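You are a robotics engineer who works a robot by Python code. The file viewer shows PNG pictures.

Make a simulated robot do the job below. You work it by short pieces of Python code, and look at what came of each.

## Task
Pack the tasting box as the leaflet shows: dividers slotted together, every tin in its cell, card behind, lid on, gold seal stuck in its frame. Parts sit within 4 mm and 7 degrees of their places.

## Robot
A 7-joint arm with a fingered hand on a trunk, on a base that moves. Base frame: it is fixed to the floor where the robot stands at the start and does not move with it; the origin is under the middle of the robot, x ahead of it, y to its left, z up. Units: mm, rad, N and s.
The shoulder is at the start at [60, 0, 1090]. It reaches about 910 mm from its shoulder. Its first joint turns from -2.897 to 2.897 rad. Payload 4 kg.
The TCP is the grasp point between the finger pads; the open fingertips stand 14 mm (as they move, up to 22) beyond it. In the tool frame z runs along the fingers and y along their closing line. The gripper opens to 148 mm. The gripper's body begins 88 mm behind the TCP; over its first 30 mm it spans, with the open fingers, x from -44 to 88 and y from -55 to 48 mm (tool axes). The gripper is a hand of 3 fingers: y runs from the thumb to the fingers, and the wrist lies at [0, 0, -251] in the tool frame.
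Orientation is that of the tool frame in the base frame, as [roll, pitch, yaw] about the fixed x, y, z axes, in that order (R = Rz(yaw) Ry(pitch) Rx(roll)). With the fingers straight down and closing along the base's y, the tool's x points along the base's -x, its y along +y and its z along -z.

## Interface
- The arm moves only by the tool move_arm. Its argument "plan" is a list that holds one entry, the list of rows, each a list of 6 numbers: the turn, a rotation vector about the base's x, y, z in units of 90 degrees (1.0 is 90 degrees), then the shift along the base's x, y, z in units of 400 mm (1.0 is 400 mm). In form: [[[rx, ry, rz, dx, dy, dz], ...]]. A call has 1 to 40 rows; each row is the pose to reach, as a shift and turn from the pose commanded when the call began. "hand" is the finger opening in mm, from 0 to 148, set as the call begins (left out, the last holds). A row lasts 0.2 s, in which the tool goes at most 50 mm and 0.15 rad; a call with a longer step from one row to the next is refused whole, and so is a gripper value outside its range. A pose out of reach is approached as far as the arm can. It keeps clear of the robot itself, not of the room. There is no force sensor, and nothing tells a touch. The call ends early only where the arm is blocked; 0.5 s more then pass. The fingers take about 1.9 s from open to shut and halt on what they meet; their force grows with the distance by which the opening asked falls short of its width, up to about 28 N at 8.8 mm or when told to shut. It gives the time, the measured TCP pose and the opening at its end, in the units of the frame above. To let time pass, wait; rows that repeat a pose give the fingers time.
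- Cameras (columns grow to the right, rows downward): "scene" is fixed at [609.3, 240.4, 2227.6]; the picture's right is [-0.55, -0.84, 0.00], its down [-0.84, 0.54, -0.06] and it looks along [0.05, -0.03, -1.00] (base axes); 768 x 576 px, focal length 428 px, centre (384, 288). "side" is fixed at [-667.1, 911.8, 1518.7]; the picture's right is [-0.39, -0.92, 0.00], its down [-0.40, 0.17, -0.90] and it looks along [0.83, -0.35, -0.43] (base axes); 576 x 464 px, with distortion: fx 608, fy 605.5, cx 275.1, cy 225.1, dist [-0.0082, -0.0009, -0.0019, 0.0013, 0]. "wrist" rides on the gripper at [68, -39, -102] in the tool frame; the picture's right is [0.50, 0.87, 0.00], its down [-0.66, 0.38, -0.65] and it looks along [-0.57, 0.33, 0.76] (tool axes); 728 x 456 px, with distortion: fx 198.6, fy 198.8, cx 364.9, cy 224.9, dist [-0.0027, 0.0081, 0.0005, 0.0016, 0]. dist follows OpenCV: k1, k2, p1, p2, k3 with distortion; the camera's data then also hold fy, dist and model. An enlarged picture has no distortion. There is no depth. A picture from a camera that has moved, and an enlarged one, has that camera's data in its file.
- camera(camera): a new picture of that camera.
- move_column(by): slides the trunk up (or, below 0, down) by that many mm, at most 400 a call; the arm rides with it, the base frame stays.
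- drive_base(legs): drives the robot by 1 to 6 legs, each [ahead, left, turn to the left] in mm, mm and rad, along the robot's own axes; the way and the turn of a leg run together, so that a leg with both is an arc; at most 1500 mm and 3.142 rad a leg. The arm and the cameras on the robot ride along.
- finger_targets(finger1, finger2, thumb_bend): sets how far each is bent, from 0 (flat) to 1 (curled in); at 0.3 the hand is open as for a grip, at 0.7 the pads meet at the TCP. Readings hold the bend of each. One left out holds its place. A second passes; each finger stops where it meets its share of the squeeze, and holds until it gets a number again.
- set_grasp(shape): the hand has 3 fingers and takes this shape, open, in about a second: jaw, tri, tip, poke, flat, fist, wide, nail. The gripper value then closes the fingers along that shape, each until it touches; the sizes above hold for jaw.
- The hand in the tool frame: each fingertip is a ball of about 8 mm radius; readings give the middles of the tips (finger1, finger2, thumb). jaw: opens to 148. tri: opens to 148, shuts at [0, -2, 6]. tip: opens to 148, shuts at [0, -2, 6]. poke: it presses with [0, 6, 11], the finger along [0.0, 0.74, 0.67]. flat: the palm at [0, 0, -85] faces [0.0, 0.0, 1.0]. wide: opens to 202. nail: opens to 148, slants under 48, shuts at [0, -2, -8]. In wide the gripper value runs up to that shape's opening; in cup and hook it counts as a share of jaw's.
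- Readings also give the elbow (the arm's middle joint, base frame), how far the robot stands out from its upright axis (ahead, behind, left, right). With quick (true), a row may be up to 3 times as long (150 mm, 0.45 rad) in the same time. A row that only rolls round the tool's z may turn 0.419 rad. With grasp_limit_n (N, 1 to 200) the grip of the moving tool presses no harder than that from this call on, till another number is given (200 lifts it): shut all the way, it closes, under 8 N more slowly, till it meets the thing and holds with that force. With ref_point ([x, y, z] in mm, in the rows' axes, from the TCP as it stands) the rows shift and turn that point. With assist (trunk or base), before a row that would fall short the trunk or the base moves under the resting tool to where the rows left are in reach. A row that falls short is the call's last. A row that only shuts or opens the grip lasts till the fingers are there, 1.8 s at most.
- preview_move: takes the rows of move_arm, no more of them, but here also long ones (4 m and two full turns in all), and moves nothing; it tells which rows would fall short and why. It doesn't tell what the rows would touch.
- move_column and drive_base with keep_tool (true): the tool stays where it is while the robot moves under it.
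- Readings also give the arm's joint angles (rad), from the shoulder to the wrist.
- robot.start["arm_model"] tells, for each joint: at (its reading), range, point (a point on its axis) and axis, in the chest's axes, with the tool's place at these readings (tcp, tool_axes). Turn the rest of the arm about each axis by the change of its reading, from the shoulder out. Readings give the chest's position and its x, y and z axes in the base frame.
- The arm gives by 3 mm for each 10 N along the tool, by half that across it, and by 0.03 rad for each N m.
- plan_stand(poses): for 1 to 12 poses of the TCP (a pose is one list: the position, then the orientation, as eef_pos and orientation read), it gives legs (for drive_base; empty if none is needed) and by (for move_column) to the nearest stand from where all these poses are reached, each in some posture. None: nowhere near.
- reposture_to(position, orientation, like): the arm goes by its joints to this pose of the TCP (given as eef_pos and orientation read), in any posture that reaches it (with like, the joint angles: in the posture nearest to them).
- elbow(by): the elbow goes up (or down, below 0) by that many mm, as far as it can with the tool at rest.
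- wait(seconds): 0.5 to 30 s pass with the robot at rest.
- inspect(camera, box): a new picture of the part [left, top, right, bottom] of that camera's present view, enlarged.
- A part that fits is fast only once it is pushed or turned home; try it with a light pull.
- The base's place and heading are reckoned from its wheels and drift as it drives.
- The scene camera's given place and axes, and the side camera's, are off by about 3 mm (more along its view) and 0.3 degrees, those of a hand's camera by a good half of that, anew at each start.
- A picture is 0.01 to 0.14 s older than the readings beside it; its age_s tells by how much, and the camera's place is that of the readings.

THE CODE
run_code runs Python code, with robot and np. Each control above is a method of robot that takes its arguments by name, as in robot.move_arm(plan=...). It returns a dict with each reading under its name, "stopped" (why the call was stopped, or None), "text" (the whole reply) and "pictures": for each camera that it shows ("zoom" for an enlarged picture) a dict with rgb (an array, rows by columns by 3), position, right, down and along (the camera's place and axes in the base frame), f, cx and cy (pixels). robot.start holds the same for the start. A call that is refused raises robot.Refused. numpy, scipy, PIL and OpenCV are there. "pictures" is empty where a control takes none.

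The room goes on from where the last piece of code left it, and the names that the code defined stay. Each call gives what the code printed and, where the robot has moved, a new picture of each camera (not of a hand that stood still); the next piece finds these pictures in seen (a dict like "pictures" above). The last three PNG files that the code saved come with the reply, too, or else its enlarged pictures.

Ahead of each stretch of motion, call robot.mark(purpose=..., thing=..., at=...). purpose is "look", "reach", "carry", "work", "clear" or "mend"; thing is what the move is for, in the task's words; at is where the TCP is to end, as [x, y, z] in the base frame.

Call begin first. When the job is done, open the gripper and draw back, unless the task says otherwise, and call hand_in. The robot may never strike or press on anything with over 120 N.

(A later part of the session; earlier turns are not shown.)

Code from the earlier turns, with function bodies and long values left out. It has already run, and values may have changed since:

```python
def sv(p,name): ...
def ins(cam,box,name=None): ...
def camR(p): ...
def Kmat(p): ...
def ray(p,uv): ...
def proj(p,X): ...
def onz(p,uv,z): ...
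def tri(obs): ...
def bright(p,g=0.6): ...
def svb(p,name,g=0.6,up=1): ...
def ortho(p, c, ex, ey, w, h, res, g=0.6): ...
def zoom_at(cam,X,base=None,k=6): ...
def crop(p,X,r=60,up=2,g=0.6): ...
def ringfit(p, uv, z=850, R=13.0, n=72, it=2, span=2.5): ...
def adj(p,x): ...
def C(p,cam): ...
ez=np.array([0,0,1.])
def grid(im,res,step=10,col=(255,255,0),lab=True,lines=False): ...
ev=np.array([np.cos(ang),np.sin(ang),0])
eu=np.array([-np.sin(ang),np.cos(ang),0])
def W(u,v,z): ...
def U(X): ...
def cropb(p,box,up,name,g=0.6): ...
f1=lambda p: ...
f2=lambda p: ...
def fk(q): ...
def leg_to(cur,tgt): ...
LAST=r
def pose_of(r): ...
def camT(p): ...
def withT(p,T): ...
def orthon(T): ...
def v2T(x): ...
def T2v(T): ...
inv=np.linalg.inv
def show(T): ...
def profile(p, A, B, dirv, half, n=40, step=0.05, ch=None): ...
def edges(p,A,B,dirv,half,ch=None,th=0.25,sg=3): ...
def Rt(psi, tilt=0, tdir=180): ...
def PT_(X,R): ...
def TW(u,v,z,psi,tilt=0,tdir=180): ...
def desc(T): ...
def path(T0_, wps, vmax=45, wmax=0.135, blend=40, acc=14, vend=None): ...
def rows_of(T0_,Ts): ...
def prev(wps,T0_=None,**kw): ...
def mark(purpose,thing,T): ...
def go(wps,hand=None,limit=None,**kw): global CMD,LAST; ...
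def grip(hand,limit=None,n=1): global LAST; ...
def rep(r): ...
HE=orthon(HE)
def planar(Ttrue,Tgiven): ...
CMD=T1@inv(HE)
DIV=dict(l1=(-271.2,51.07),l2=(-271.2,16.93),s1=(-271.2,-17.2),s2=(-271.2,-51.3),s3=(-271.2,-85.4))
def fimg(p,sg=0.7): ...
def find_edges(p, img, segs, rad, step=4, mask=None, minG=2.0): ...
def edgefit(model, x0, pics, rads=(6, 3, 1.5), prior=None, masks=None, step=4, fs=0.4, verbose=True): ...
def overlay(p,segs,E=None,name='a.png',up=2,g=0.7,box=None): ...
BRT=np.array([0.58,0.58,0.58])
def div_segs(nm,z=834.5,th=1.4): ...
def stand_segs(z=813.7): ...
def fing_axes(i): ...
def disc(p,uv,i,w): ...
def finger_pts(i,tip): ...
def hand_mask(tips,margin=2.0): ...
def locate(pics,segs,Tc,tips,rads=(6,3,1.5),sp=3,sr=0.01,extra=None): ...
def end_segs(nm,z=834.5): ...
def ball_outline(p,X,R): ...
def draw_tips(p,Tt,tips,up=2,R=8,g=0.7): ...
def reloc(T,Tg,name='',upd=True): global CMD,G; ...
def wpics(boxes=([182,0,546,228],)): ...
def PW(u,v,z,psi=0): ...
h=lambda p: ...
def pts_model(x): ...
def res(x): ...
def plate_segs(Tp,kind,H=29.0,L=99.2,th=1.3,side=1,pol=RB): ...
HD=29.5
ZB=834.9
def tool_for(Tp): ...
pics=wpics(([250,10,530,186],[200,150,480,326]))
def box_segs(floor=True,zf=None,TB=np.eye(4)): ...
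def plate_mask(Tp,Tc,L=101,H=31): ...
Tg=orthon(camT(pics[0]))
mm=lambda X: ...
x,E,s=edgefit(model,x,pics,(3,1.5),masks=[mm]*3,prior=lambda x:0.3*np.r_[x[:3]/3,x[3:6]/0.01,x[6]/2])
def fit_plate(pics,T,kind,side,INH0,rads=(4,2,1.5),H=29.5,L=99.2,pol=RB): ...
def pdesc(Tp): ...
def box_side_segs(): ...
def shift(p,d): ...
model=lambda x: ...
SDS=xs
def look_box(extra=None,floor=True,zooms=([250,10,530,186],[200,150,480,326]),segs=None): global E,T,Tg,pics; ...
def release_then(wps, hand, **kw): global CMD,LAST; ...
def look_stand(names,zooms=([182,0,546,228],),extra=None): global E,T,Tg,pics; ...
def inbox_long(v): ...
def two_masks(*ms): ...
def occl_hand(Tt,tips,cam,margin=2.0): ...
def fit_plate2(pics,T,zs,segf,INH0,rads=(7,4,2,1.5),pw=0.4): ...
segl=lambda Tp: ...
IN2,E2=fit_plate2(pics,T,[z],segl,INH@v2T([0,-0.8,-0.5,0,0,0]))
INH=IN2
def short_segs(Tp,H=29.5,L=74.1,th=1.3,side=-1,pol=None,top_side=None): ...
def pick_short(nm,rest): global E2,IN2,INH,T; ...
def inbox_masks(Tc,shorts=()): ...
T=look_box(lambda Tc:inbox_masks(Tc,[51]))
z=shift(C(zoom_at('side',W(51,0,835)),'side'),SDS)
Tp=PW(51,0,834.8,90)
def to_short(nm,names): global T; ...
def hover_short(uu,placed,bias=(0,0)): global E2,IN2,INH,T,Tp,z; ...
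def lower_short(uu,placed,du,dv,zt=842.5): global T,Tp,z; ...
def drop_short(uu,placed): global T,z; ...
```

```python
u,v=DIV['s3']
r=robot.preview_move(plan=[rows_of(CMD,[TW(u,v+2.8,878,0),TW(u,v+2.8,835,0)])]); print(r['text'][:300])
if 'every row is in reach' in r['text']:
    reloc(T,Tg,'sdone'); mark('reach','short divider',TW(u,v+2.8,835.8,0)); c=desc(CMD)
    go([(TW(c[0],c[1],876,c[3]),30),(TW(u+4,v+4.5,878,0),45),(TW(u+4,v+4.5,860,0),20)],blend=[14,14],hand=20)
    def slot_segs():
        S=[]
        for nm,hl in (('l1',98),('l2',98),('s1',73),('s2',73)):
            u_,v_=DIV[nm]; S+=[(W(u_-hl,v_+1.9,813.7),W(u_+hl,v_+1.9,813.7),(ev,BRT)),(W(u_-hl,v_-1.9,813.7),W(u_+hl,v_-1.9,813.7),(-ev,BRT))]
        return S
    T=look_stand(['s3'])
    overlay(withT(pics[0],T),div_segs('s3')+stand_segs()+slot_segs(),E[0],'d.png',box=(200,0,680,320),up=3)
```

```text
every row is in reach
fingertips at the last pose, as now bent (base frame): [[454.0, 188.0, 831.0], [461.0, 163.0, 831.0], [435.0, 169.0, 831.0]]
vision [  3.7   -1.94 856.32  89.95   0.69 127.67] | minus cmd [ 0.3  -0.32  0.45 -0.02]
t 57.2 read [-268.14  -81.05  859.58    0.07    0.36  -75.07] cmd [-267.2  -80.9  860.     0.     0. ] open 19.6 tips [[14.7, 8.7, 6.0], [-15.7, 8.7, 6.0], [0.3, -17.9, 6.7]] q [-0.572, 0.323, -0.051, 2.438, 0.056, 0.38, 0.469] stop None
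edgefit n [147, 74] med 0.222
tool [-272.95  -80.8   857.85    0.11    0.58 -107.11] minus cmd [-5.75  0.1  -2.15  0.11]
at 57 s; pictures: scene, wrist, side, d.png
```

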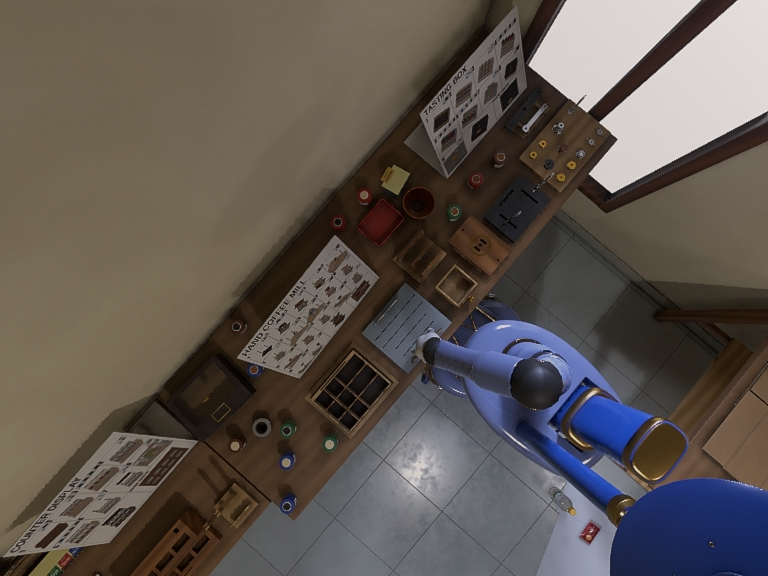

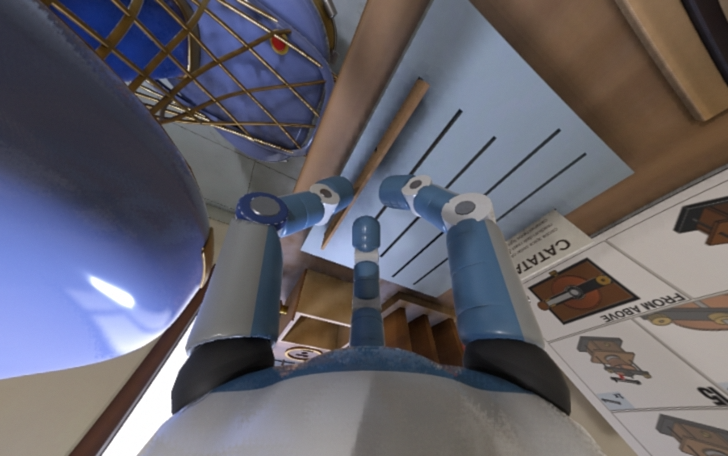

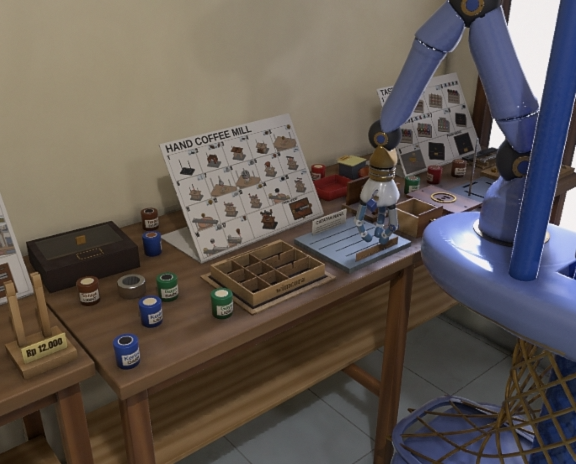

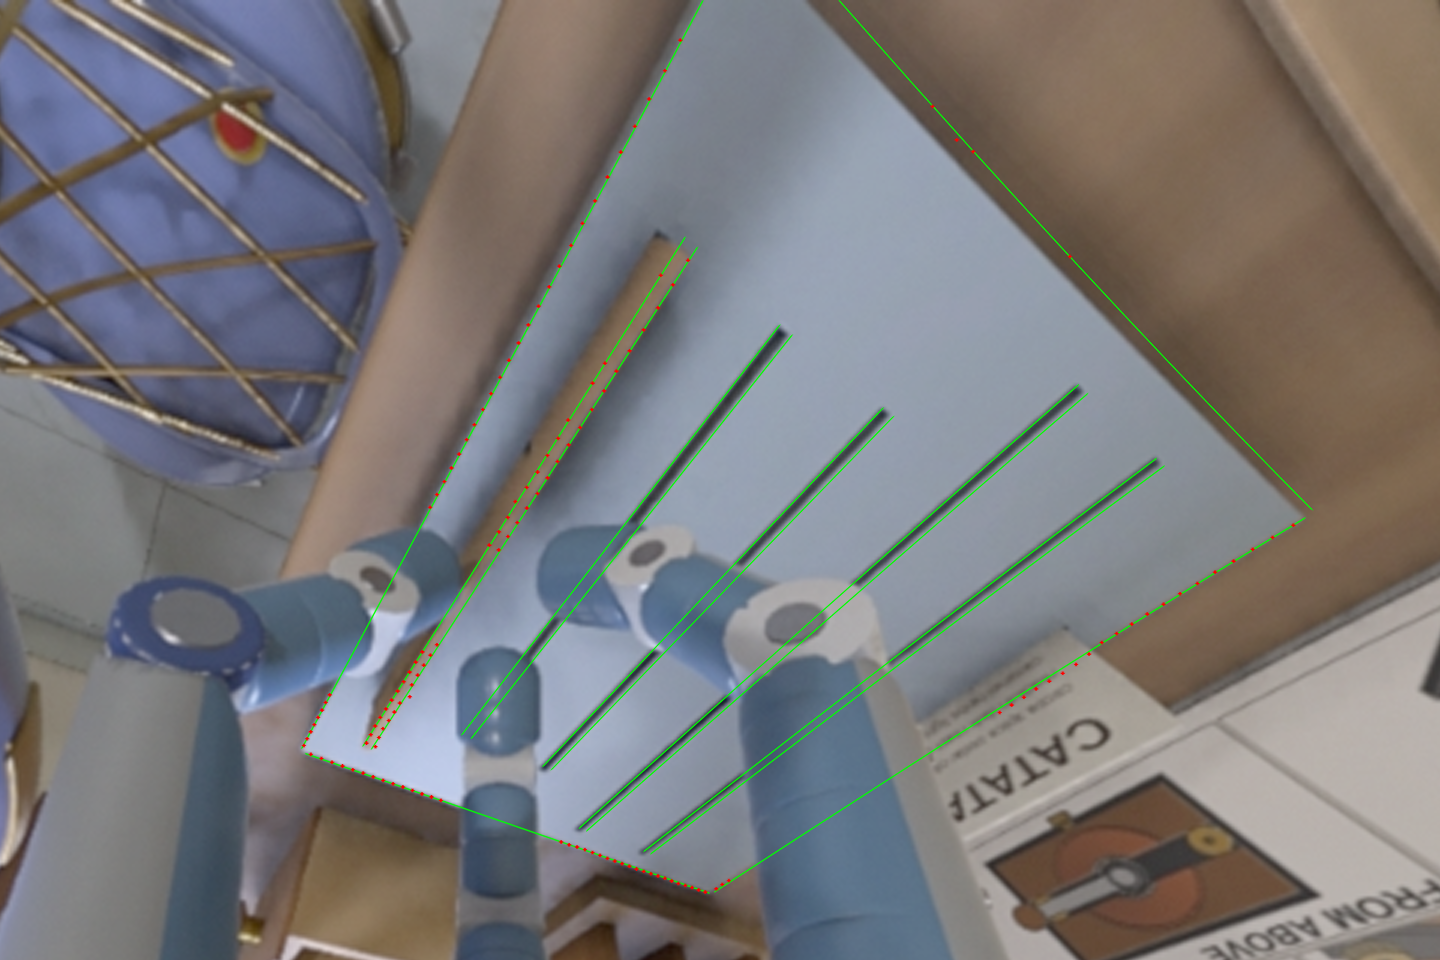

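```python
BLU=np.array([-0.5,0.2,1.0])
def stand_segs(z=813.7):
    return [(W(-161.2,-98,z),W(-161.2,98,z),(-eu,BLU)),(W(-381,-98,z),W(-381,98,z),(eu,BLU)),(W(-163,99.4,z),W(-215,99.4,z),(-ev,BLU)),(W(-163,-100,z),W(-379,-100,z),(ev,BLU))]
def slot_segs(names):
    S=[]
    for nm in names:
        hl=98 if nm[0]=='l' else 73; u_,v_=DIV[nm]; S+=[(W(u_-hl,v_+1.8,813.7),W(u_+hl,v_+1.8,813.7),(ev,BRT)),(W(u_-hl,v_-1.8,813.7),W(u_+hl,v_-1.8,813.7),(-ev,BRT))]
    return S
EMPTY=['l1','l2','s1','s2']
def look_stand(names,zooms=([182,0,546,228],),extra=None,new=True):
    global pics,Tg,T,E
    if new: pics=wpics(zooms)
    Tg=orthon(camT(pics[0])); sg=sum([div_segs(n) for n in names],[])+stand_segs()+slot_segs(EMPTY)
    T,E=locate(pics[:1],sg,CMD@HE,LAST['fingertips'],extra=extra,rads=(9,5))
    T,E=locate(pics,sg,T,LAST['fingertips'],extra=extra,rads=(4,2,1.5))
    print('tool',desc(T@inv(HE)),'minus cmd',desc(T@inv(HE))[:4]-desc(CMD)[:4]); return T
T=look_stand(['s3'],new=False)
overlay(withT(pics[0],T),div_segs('s3')+stand_segs()+slot_segs(EMPTY),E[0],'d.png',box=(200,0,680,320),up=3)
```

```text
edgefit n [363] med 0.234
edgefit n [369, 160] med 0.255
tool [-270.18  -81.12  859.06   -0.06    0.26 -155.06] minus cmd [-2.98 -0.22 -0.94 -0.06]
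at 57 s; pictures: d.png
```

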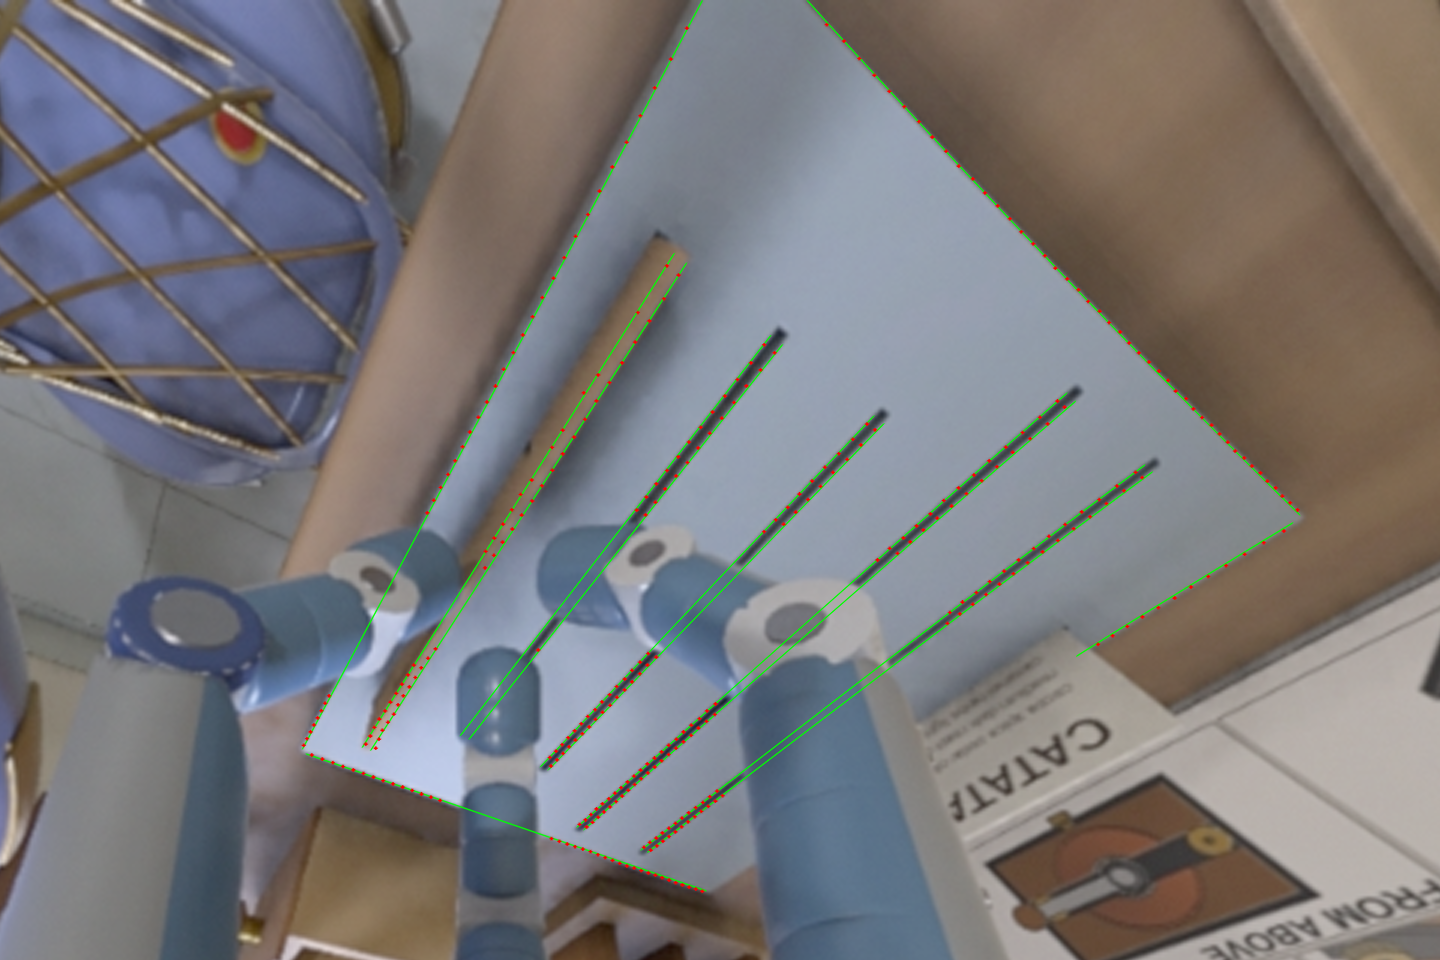

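```python
pick_short('s3',[])
```

```text
vision [-270.18  -81.12  859.06   -0.06    0.26 -155.06] | minus cmd [-2.98 -0.22 -0.94 -0.06]
t 58.2 read [-272.36  -83.67  836.02    0.01    0.5    -6.63] cmd [-271.2  -82.8  835.6    0.     0. ] open 19.6 tips [[14.7, 8.7, 6.0], [-15.7, 8.7, 6.0], [0.3, -17.9, 6.7]] q [-0.565, 0.4, -0.042, 2.436, 0.063, 0.312, 0.464] stop None
edgefit n [369] med 0.253
edgefit n [371, 109] med 0.269
tool [-270.7   -81.97  836.28   -0.08    0.3    80.95] minus cmd [ 0.5   0.83  0.68 -0.08]
vision [-270.7   -81.97  836.28   -0.08    0.3    80.95] | minus cmd [ 0.5   0.83  0.68 -0.08]
t 59.3 read [-271.64  -82.1   835.46    0.01    0.5    -6.63] cmd [-270.7   -81.97  836.28   -0.08    0.3 ] open 1.0 tips [[6.9, 5.6, 7.4], [-6.5, 3.1, 7.5], [0.1, -10.3, 7.0]] q [-0.565, 0.398, -0.042, 2.438, 0.063, 0.312, 0.464] stop None
t 60.3 read [-271.01  -82.13  859.26    0.01    0.38    0.01] cmd [-270.7   -81.97  860.28   -0.08    0.3 ] open 1.2 tips [[4.6, 4.5, 4.6], [-4.6, 4.5, 4.7], [-0.4, -8.7, 5.3]] q [-0.578, 0.318, -0.054, 2.436, 0.052, 0.394, 0.476] stop None
edgefit n [305] med 0.194
edgefit n [306, 99, 68] med 0.304
tool [-270.98  -82.42  861.13   -0.03    0.34    5.06] minus cmd [-0.28 -0.45  0.85  0.05]
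edgefit n [79, 44, 36] med 0.188
plate moved in hand [-0.53  0.4  -0.44] [ 0.61 -0.31 -0.49]
plate [-271.24  -84.45  859.92    0.32   -0.04   -0.44]
at 60 s; pictures: scene, wrist, side, a.png, b.png, c.png
```

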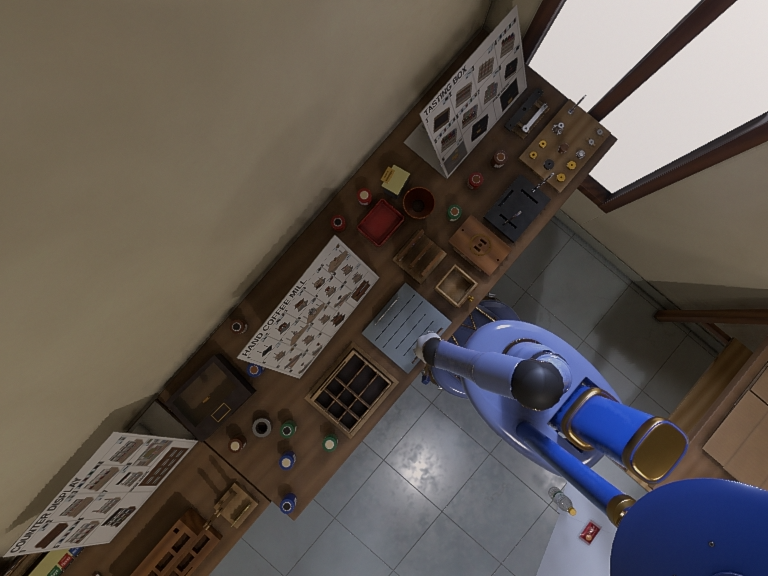

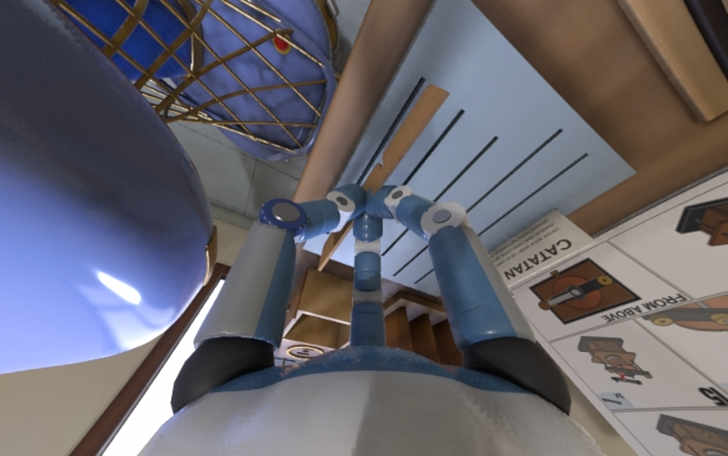

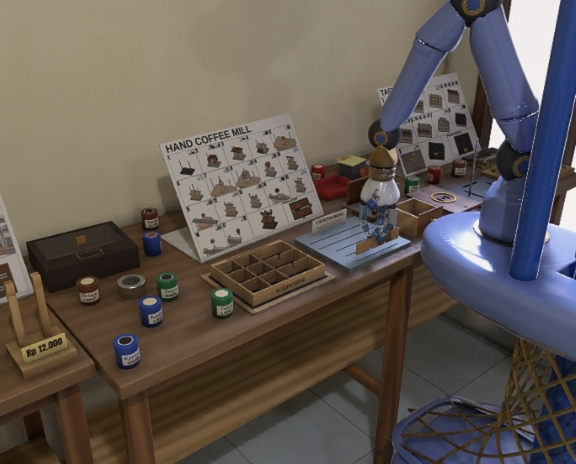

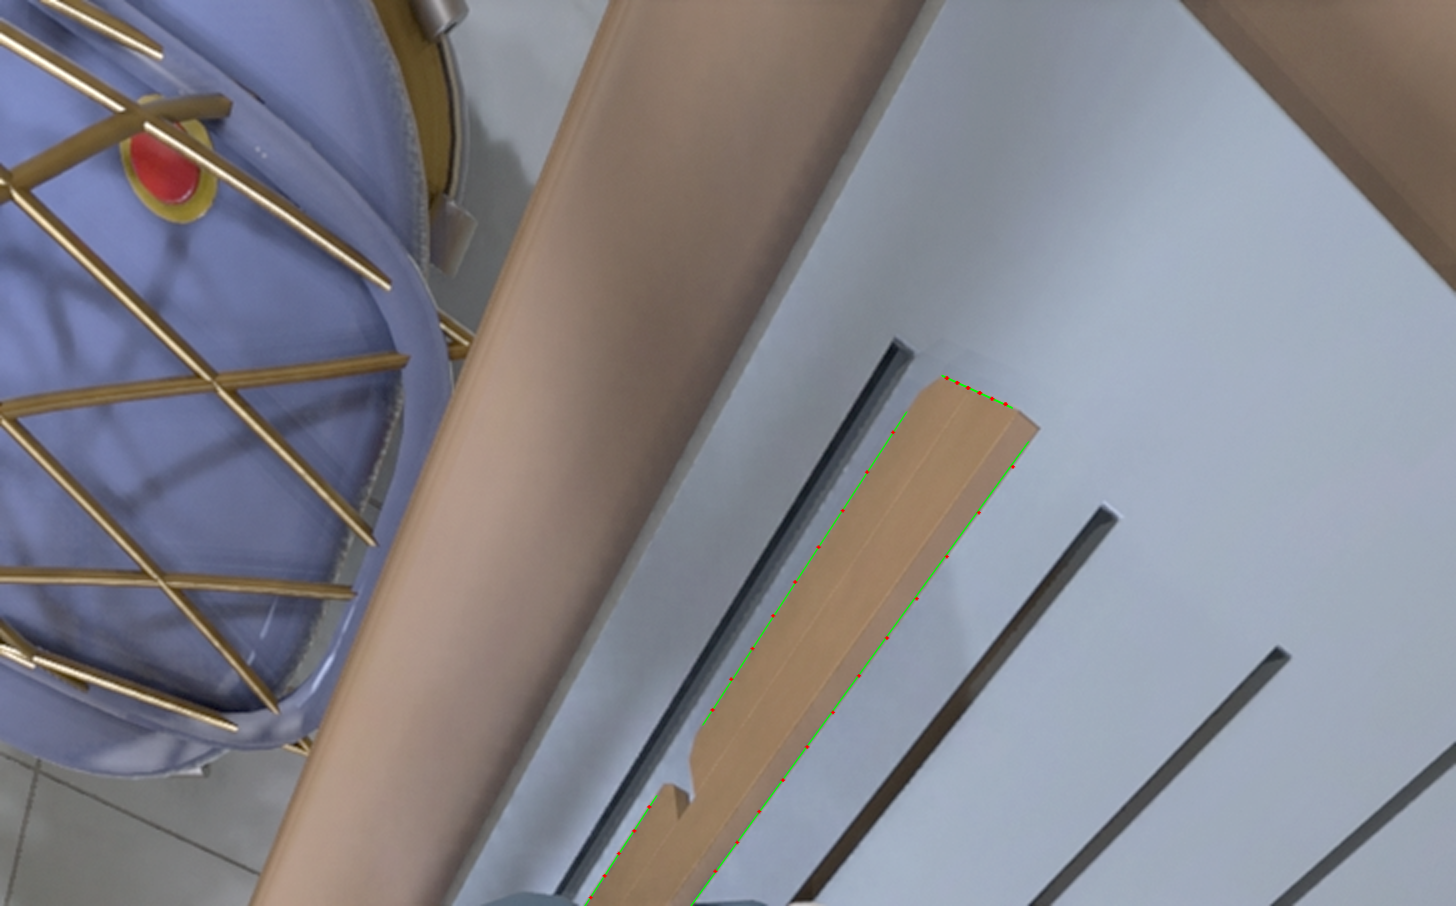

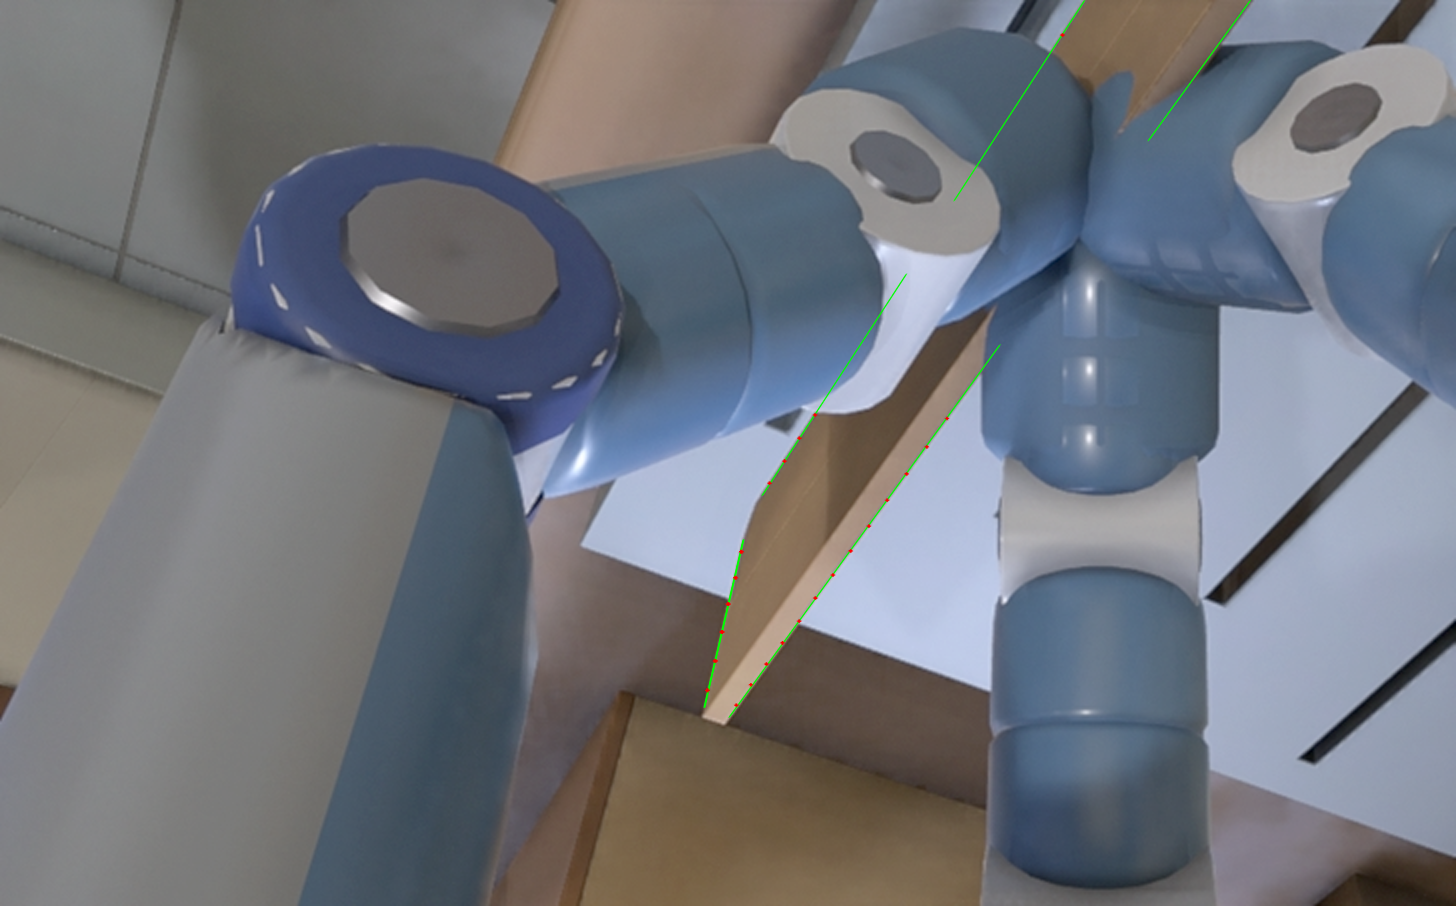

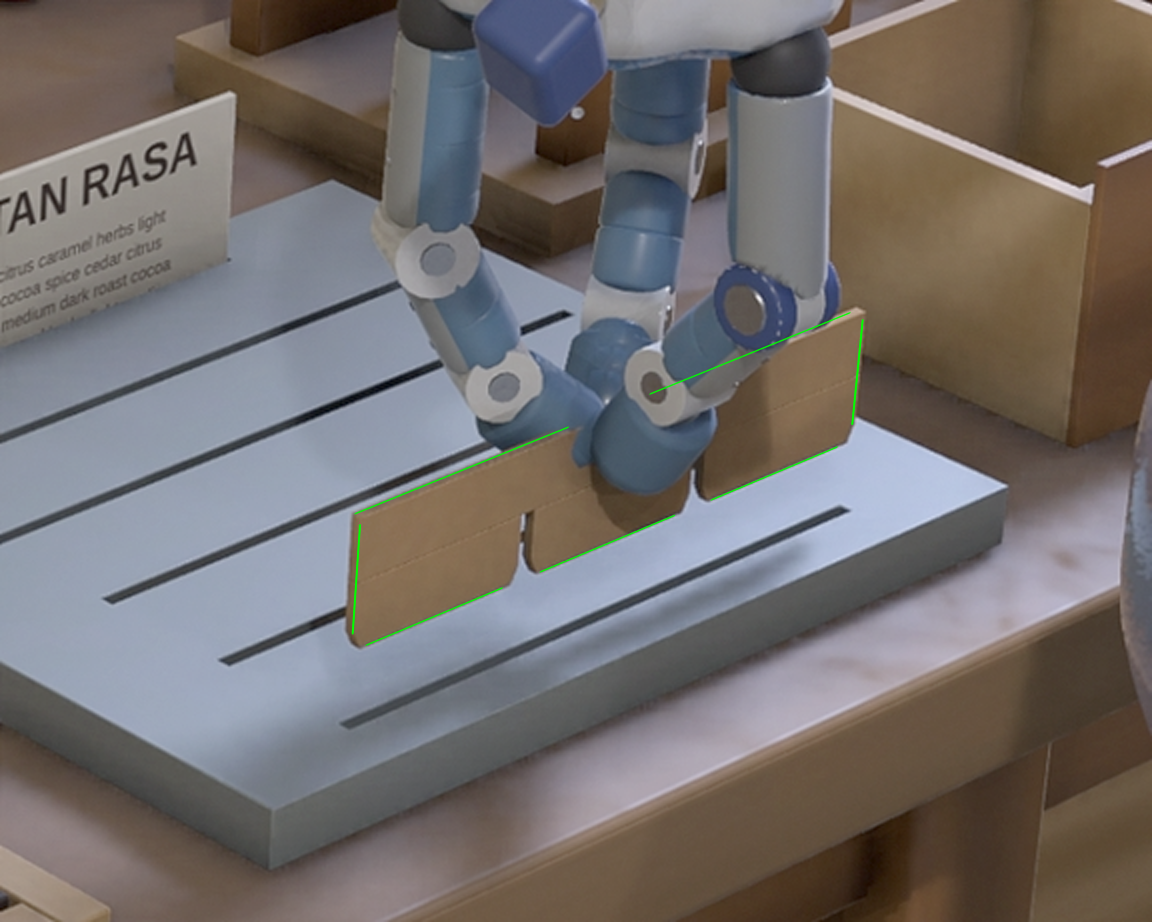

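```python
hover_short(-50.6,[51,0.2],bias=(-2.6,-1.2))
```

```text
vision [-270.98  -82.42  861.13   -0.03    0.34    5.06] | minus cmd [-0.28 -0.45  0.85  0.05]
t 64.0 read [-52.68  -2.06 871.02  90.03   0.78  94.24] cmd [-51.16  -1.47 871.6   90.41   0.66] open 1.0 tips [[4.6, 4.5, 4.6], [-4.6, 4.5, 4.7], [-0.4, -8.7, 5.3]] q [-0.63, 0.719, 0.29, 1.651, -0.271, 0.82, -0.536] stop None
edgefit n [283, 145, 102] med 0.149
tool [-48.92  -1.19 870.71  90.04   0.79  74.94] minus cmd [ 2.24  0.29 -0.89 -0.37]
plate [-50.96  -0.93 869.51  -0.11   0.19  89.63] bottom [-51.02  -1.03 840.01]
at 64 s; pictures: scene, wrist, side, a.png, b.png, c.png
```

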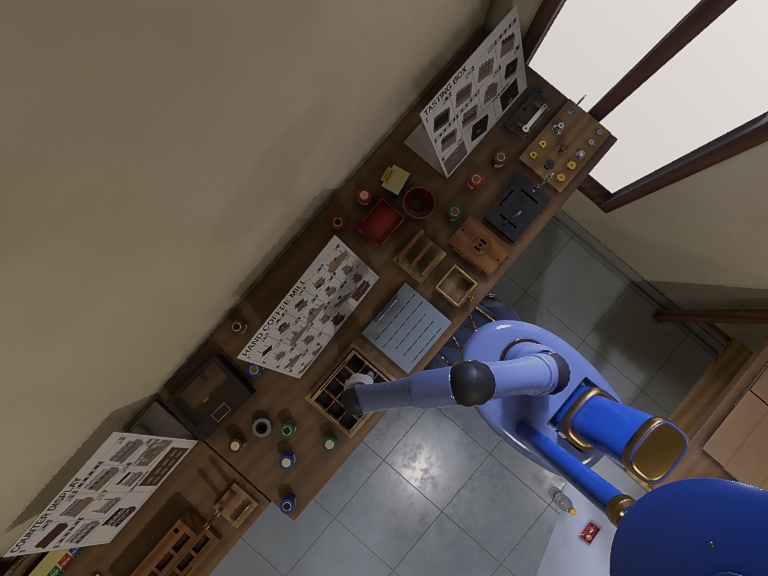

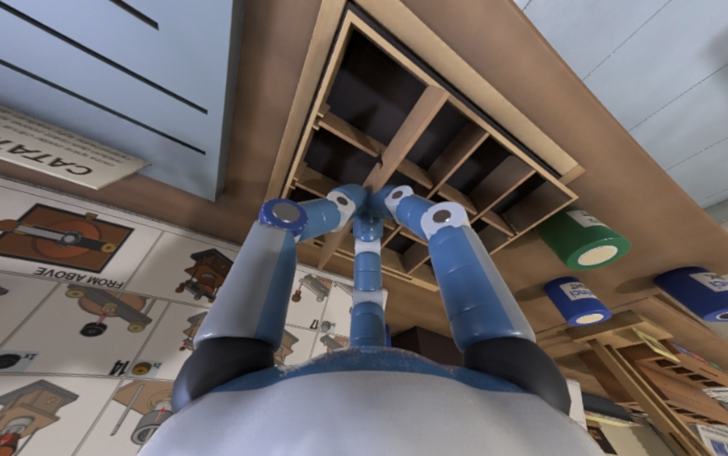

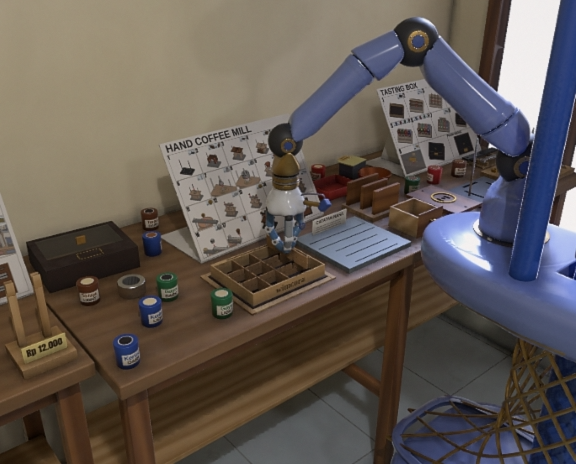

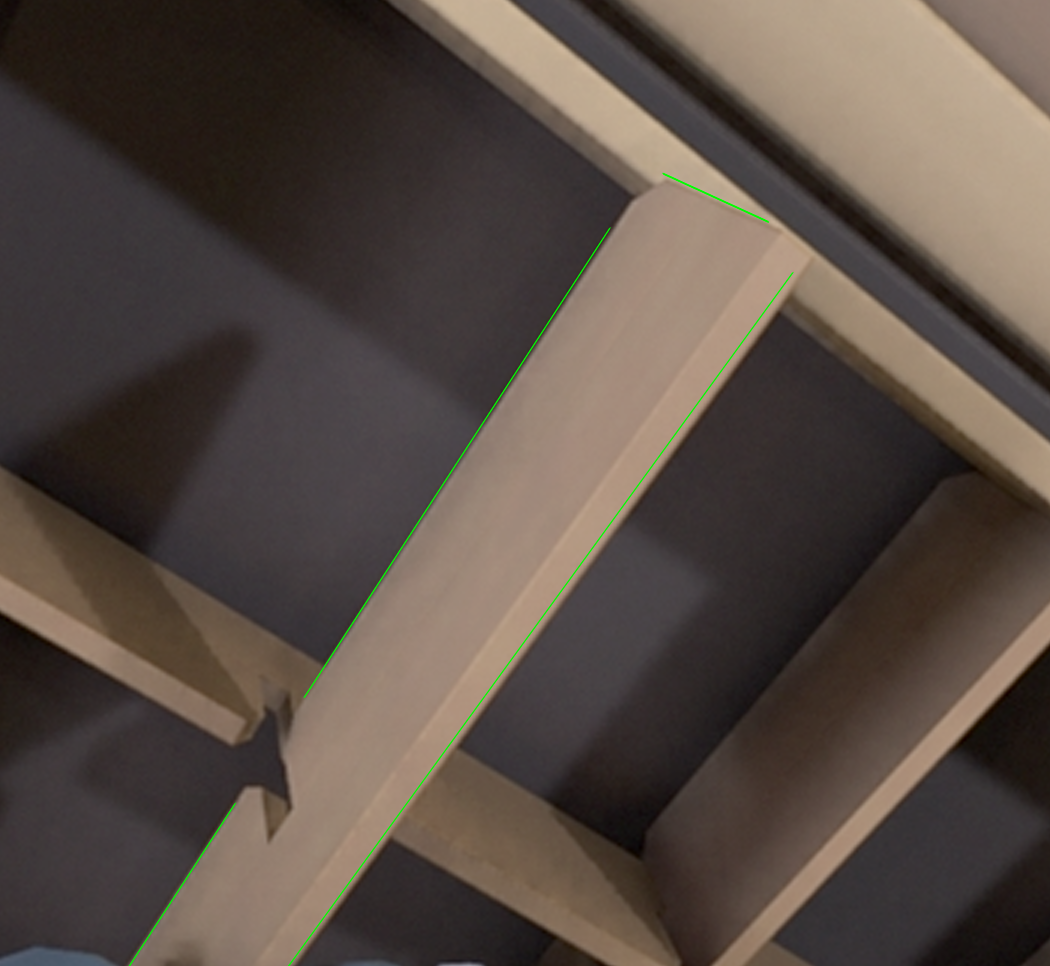

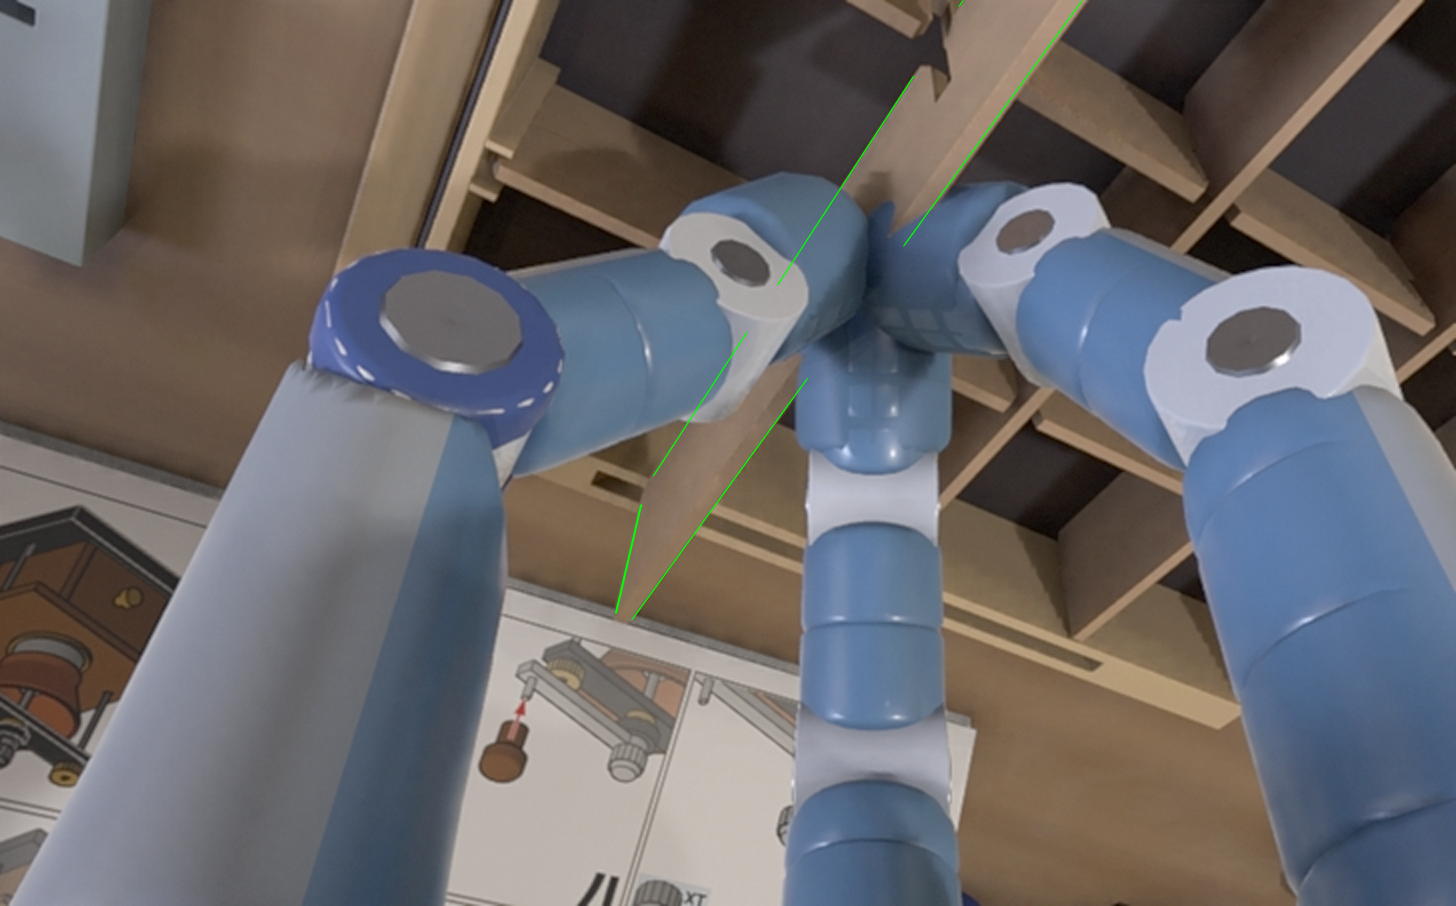

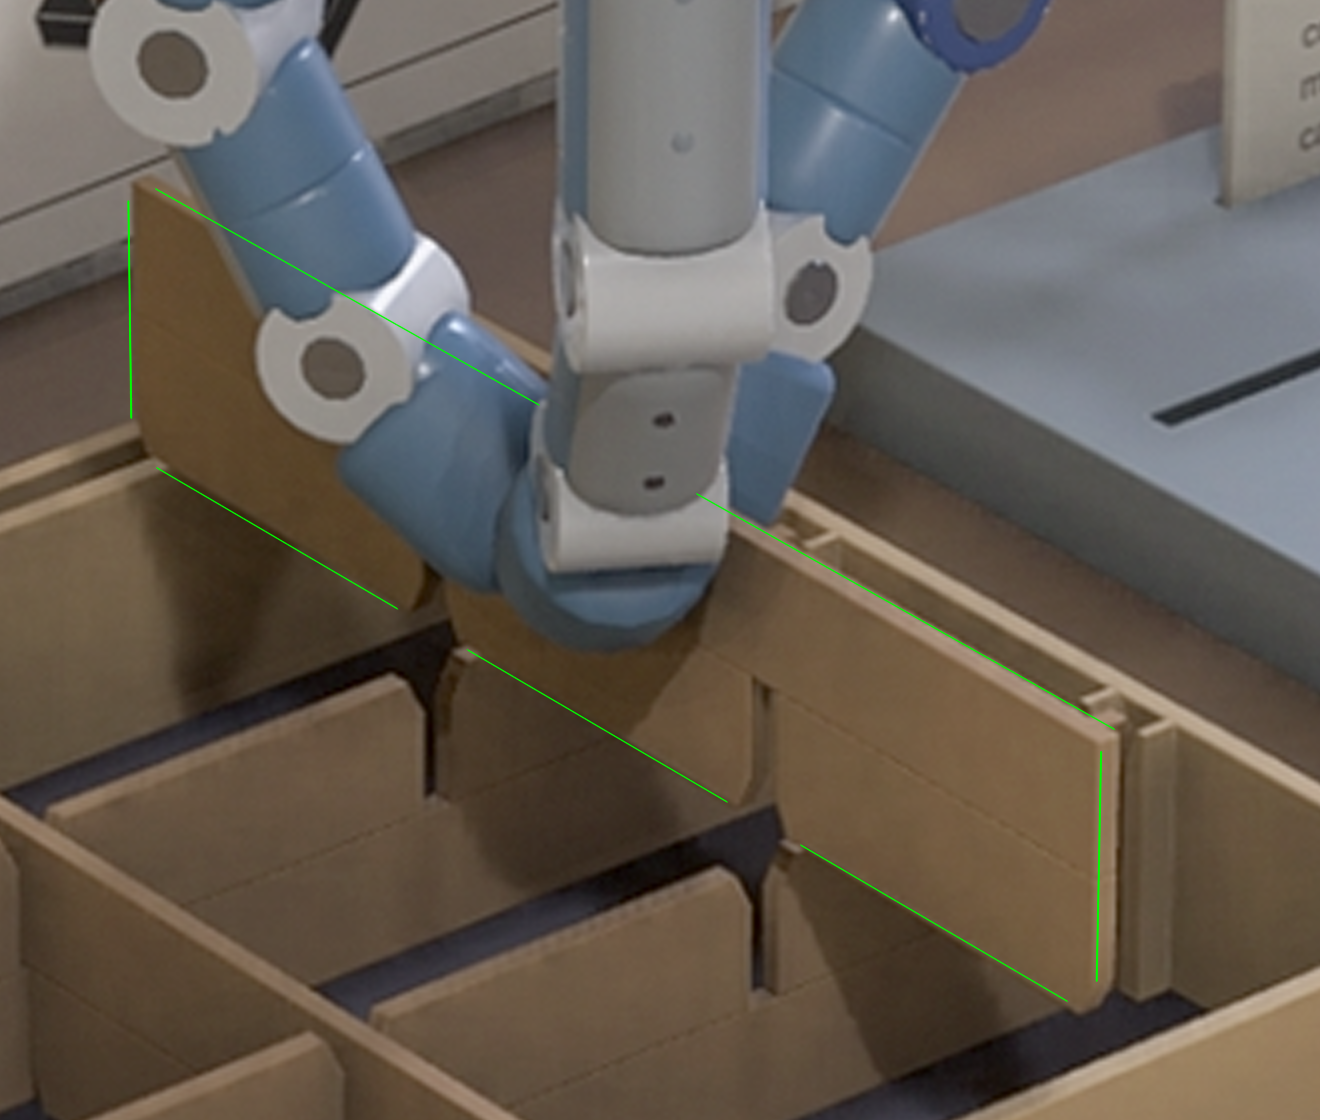

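```python
lower_short(-50.6,[51,0.2],0.3,0.7,zt=842.5)
```

```text
vision [-48.92  -1.19 870.71  90.04   0.79  74.94] | minus cmd [ 2.24  0.29 -0.89 -0.37]
t 65.2 read [-49.19  -0.25 844.66  90.61   0.72  86.07] cmd [-48.62  -0.49 843.7   90.04   0.79] open 1.0 tips [[4.6, 4.5, 4.6], [-4.6, 4.5, 4.7], [-0.4, -8.7, 5.3]] q [-0.639, 0.77, 0.278, 1.653, -0.288, 0.77, -0.532] stop None
edgefit n [306, 129, 116] med 0.14
tool [-48.78  -0.14 844.06  90.53   0.78  78.01] minus cmd [-0.16  0.35  0.36  0.49]
plate [-50.82   0.13 842.86  -0.11   0.16  90.12]
at 65 s; pictures: scene, wrist, side, c.png, a.png
```

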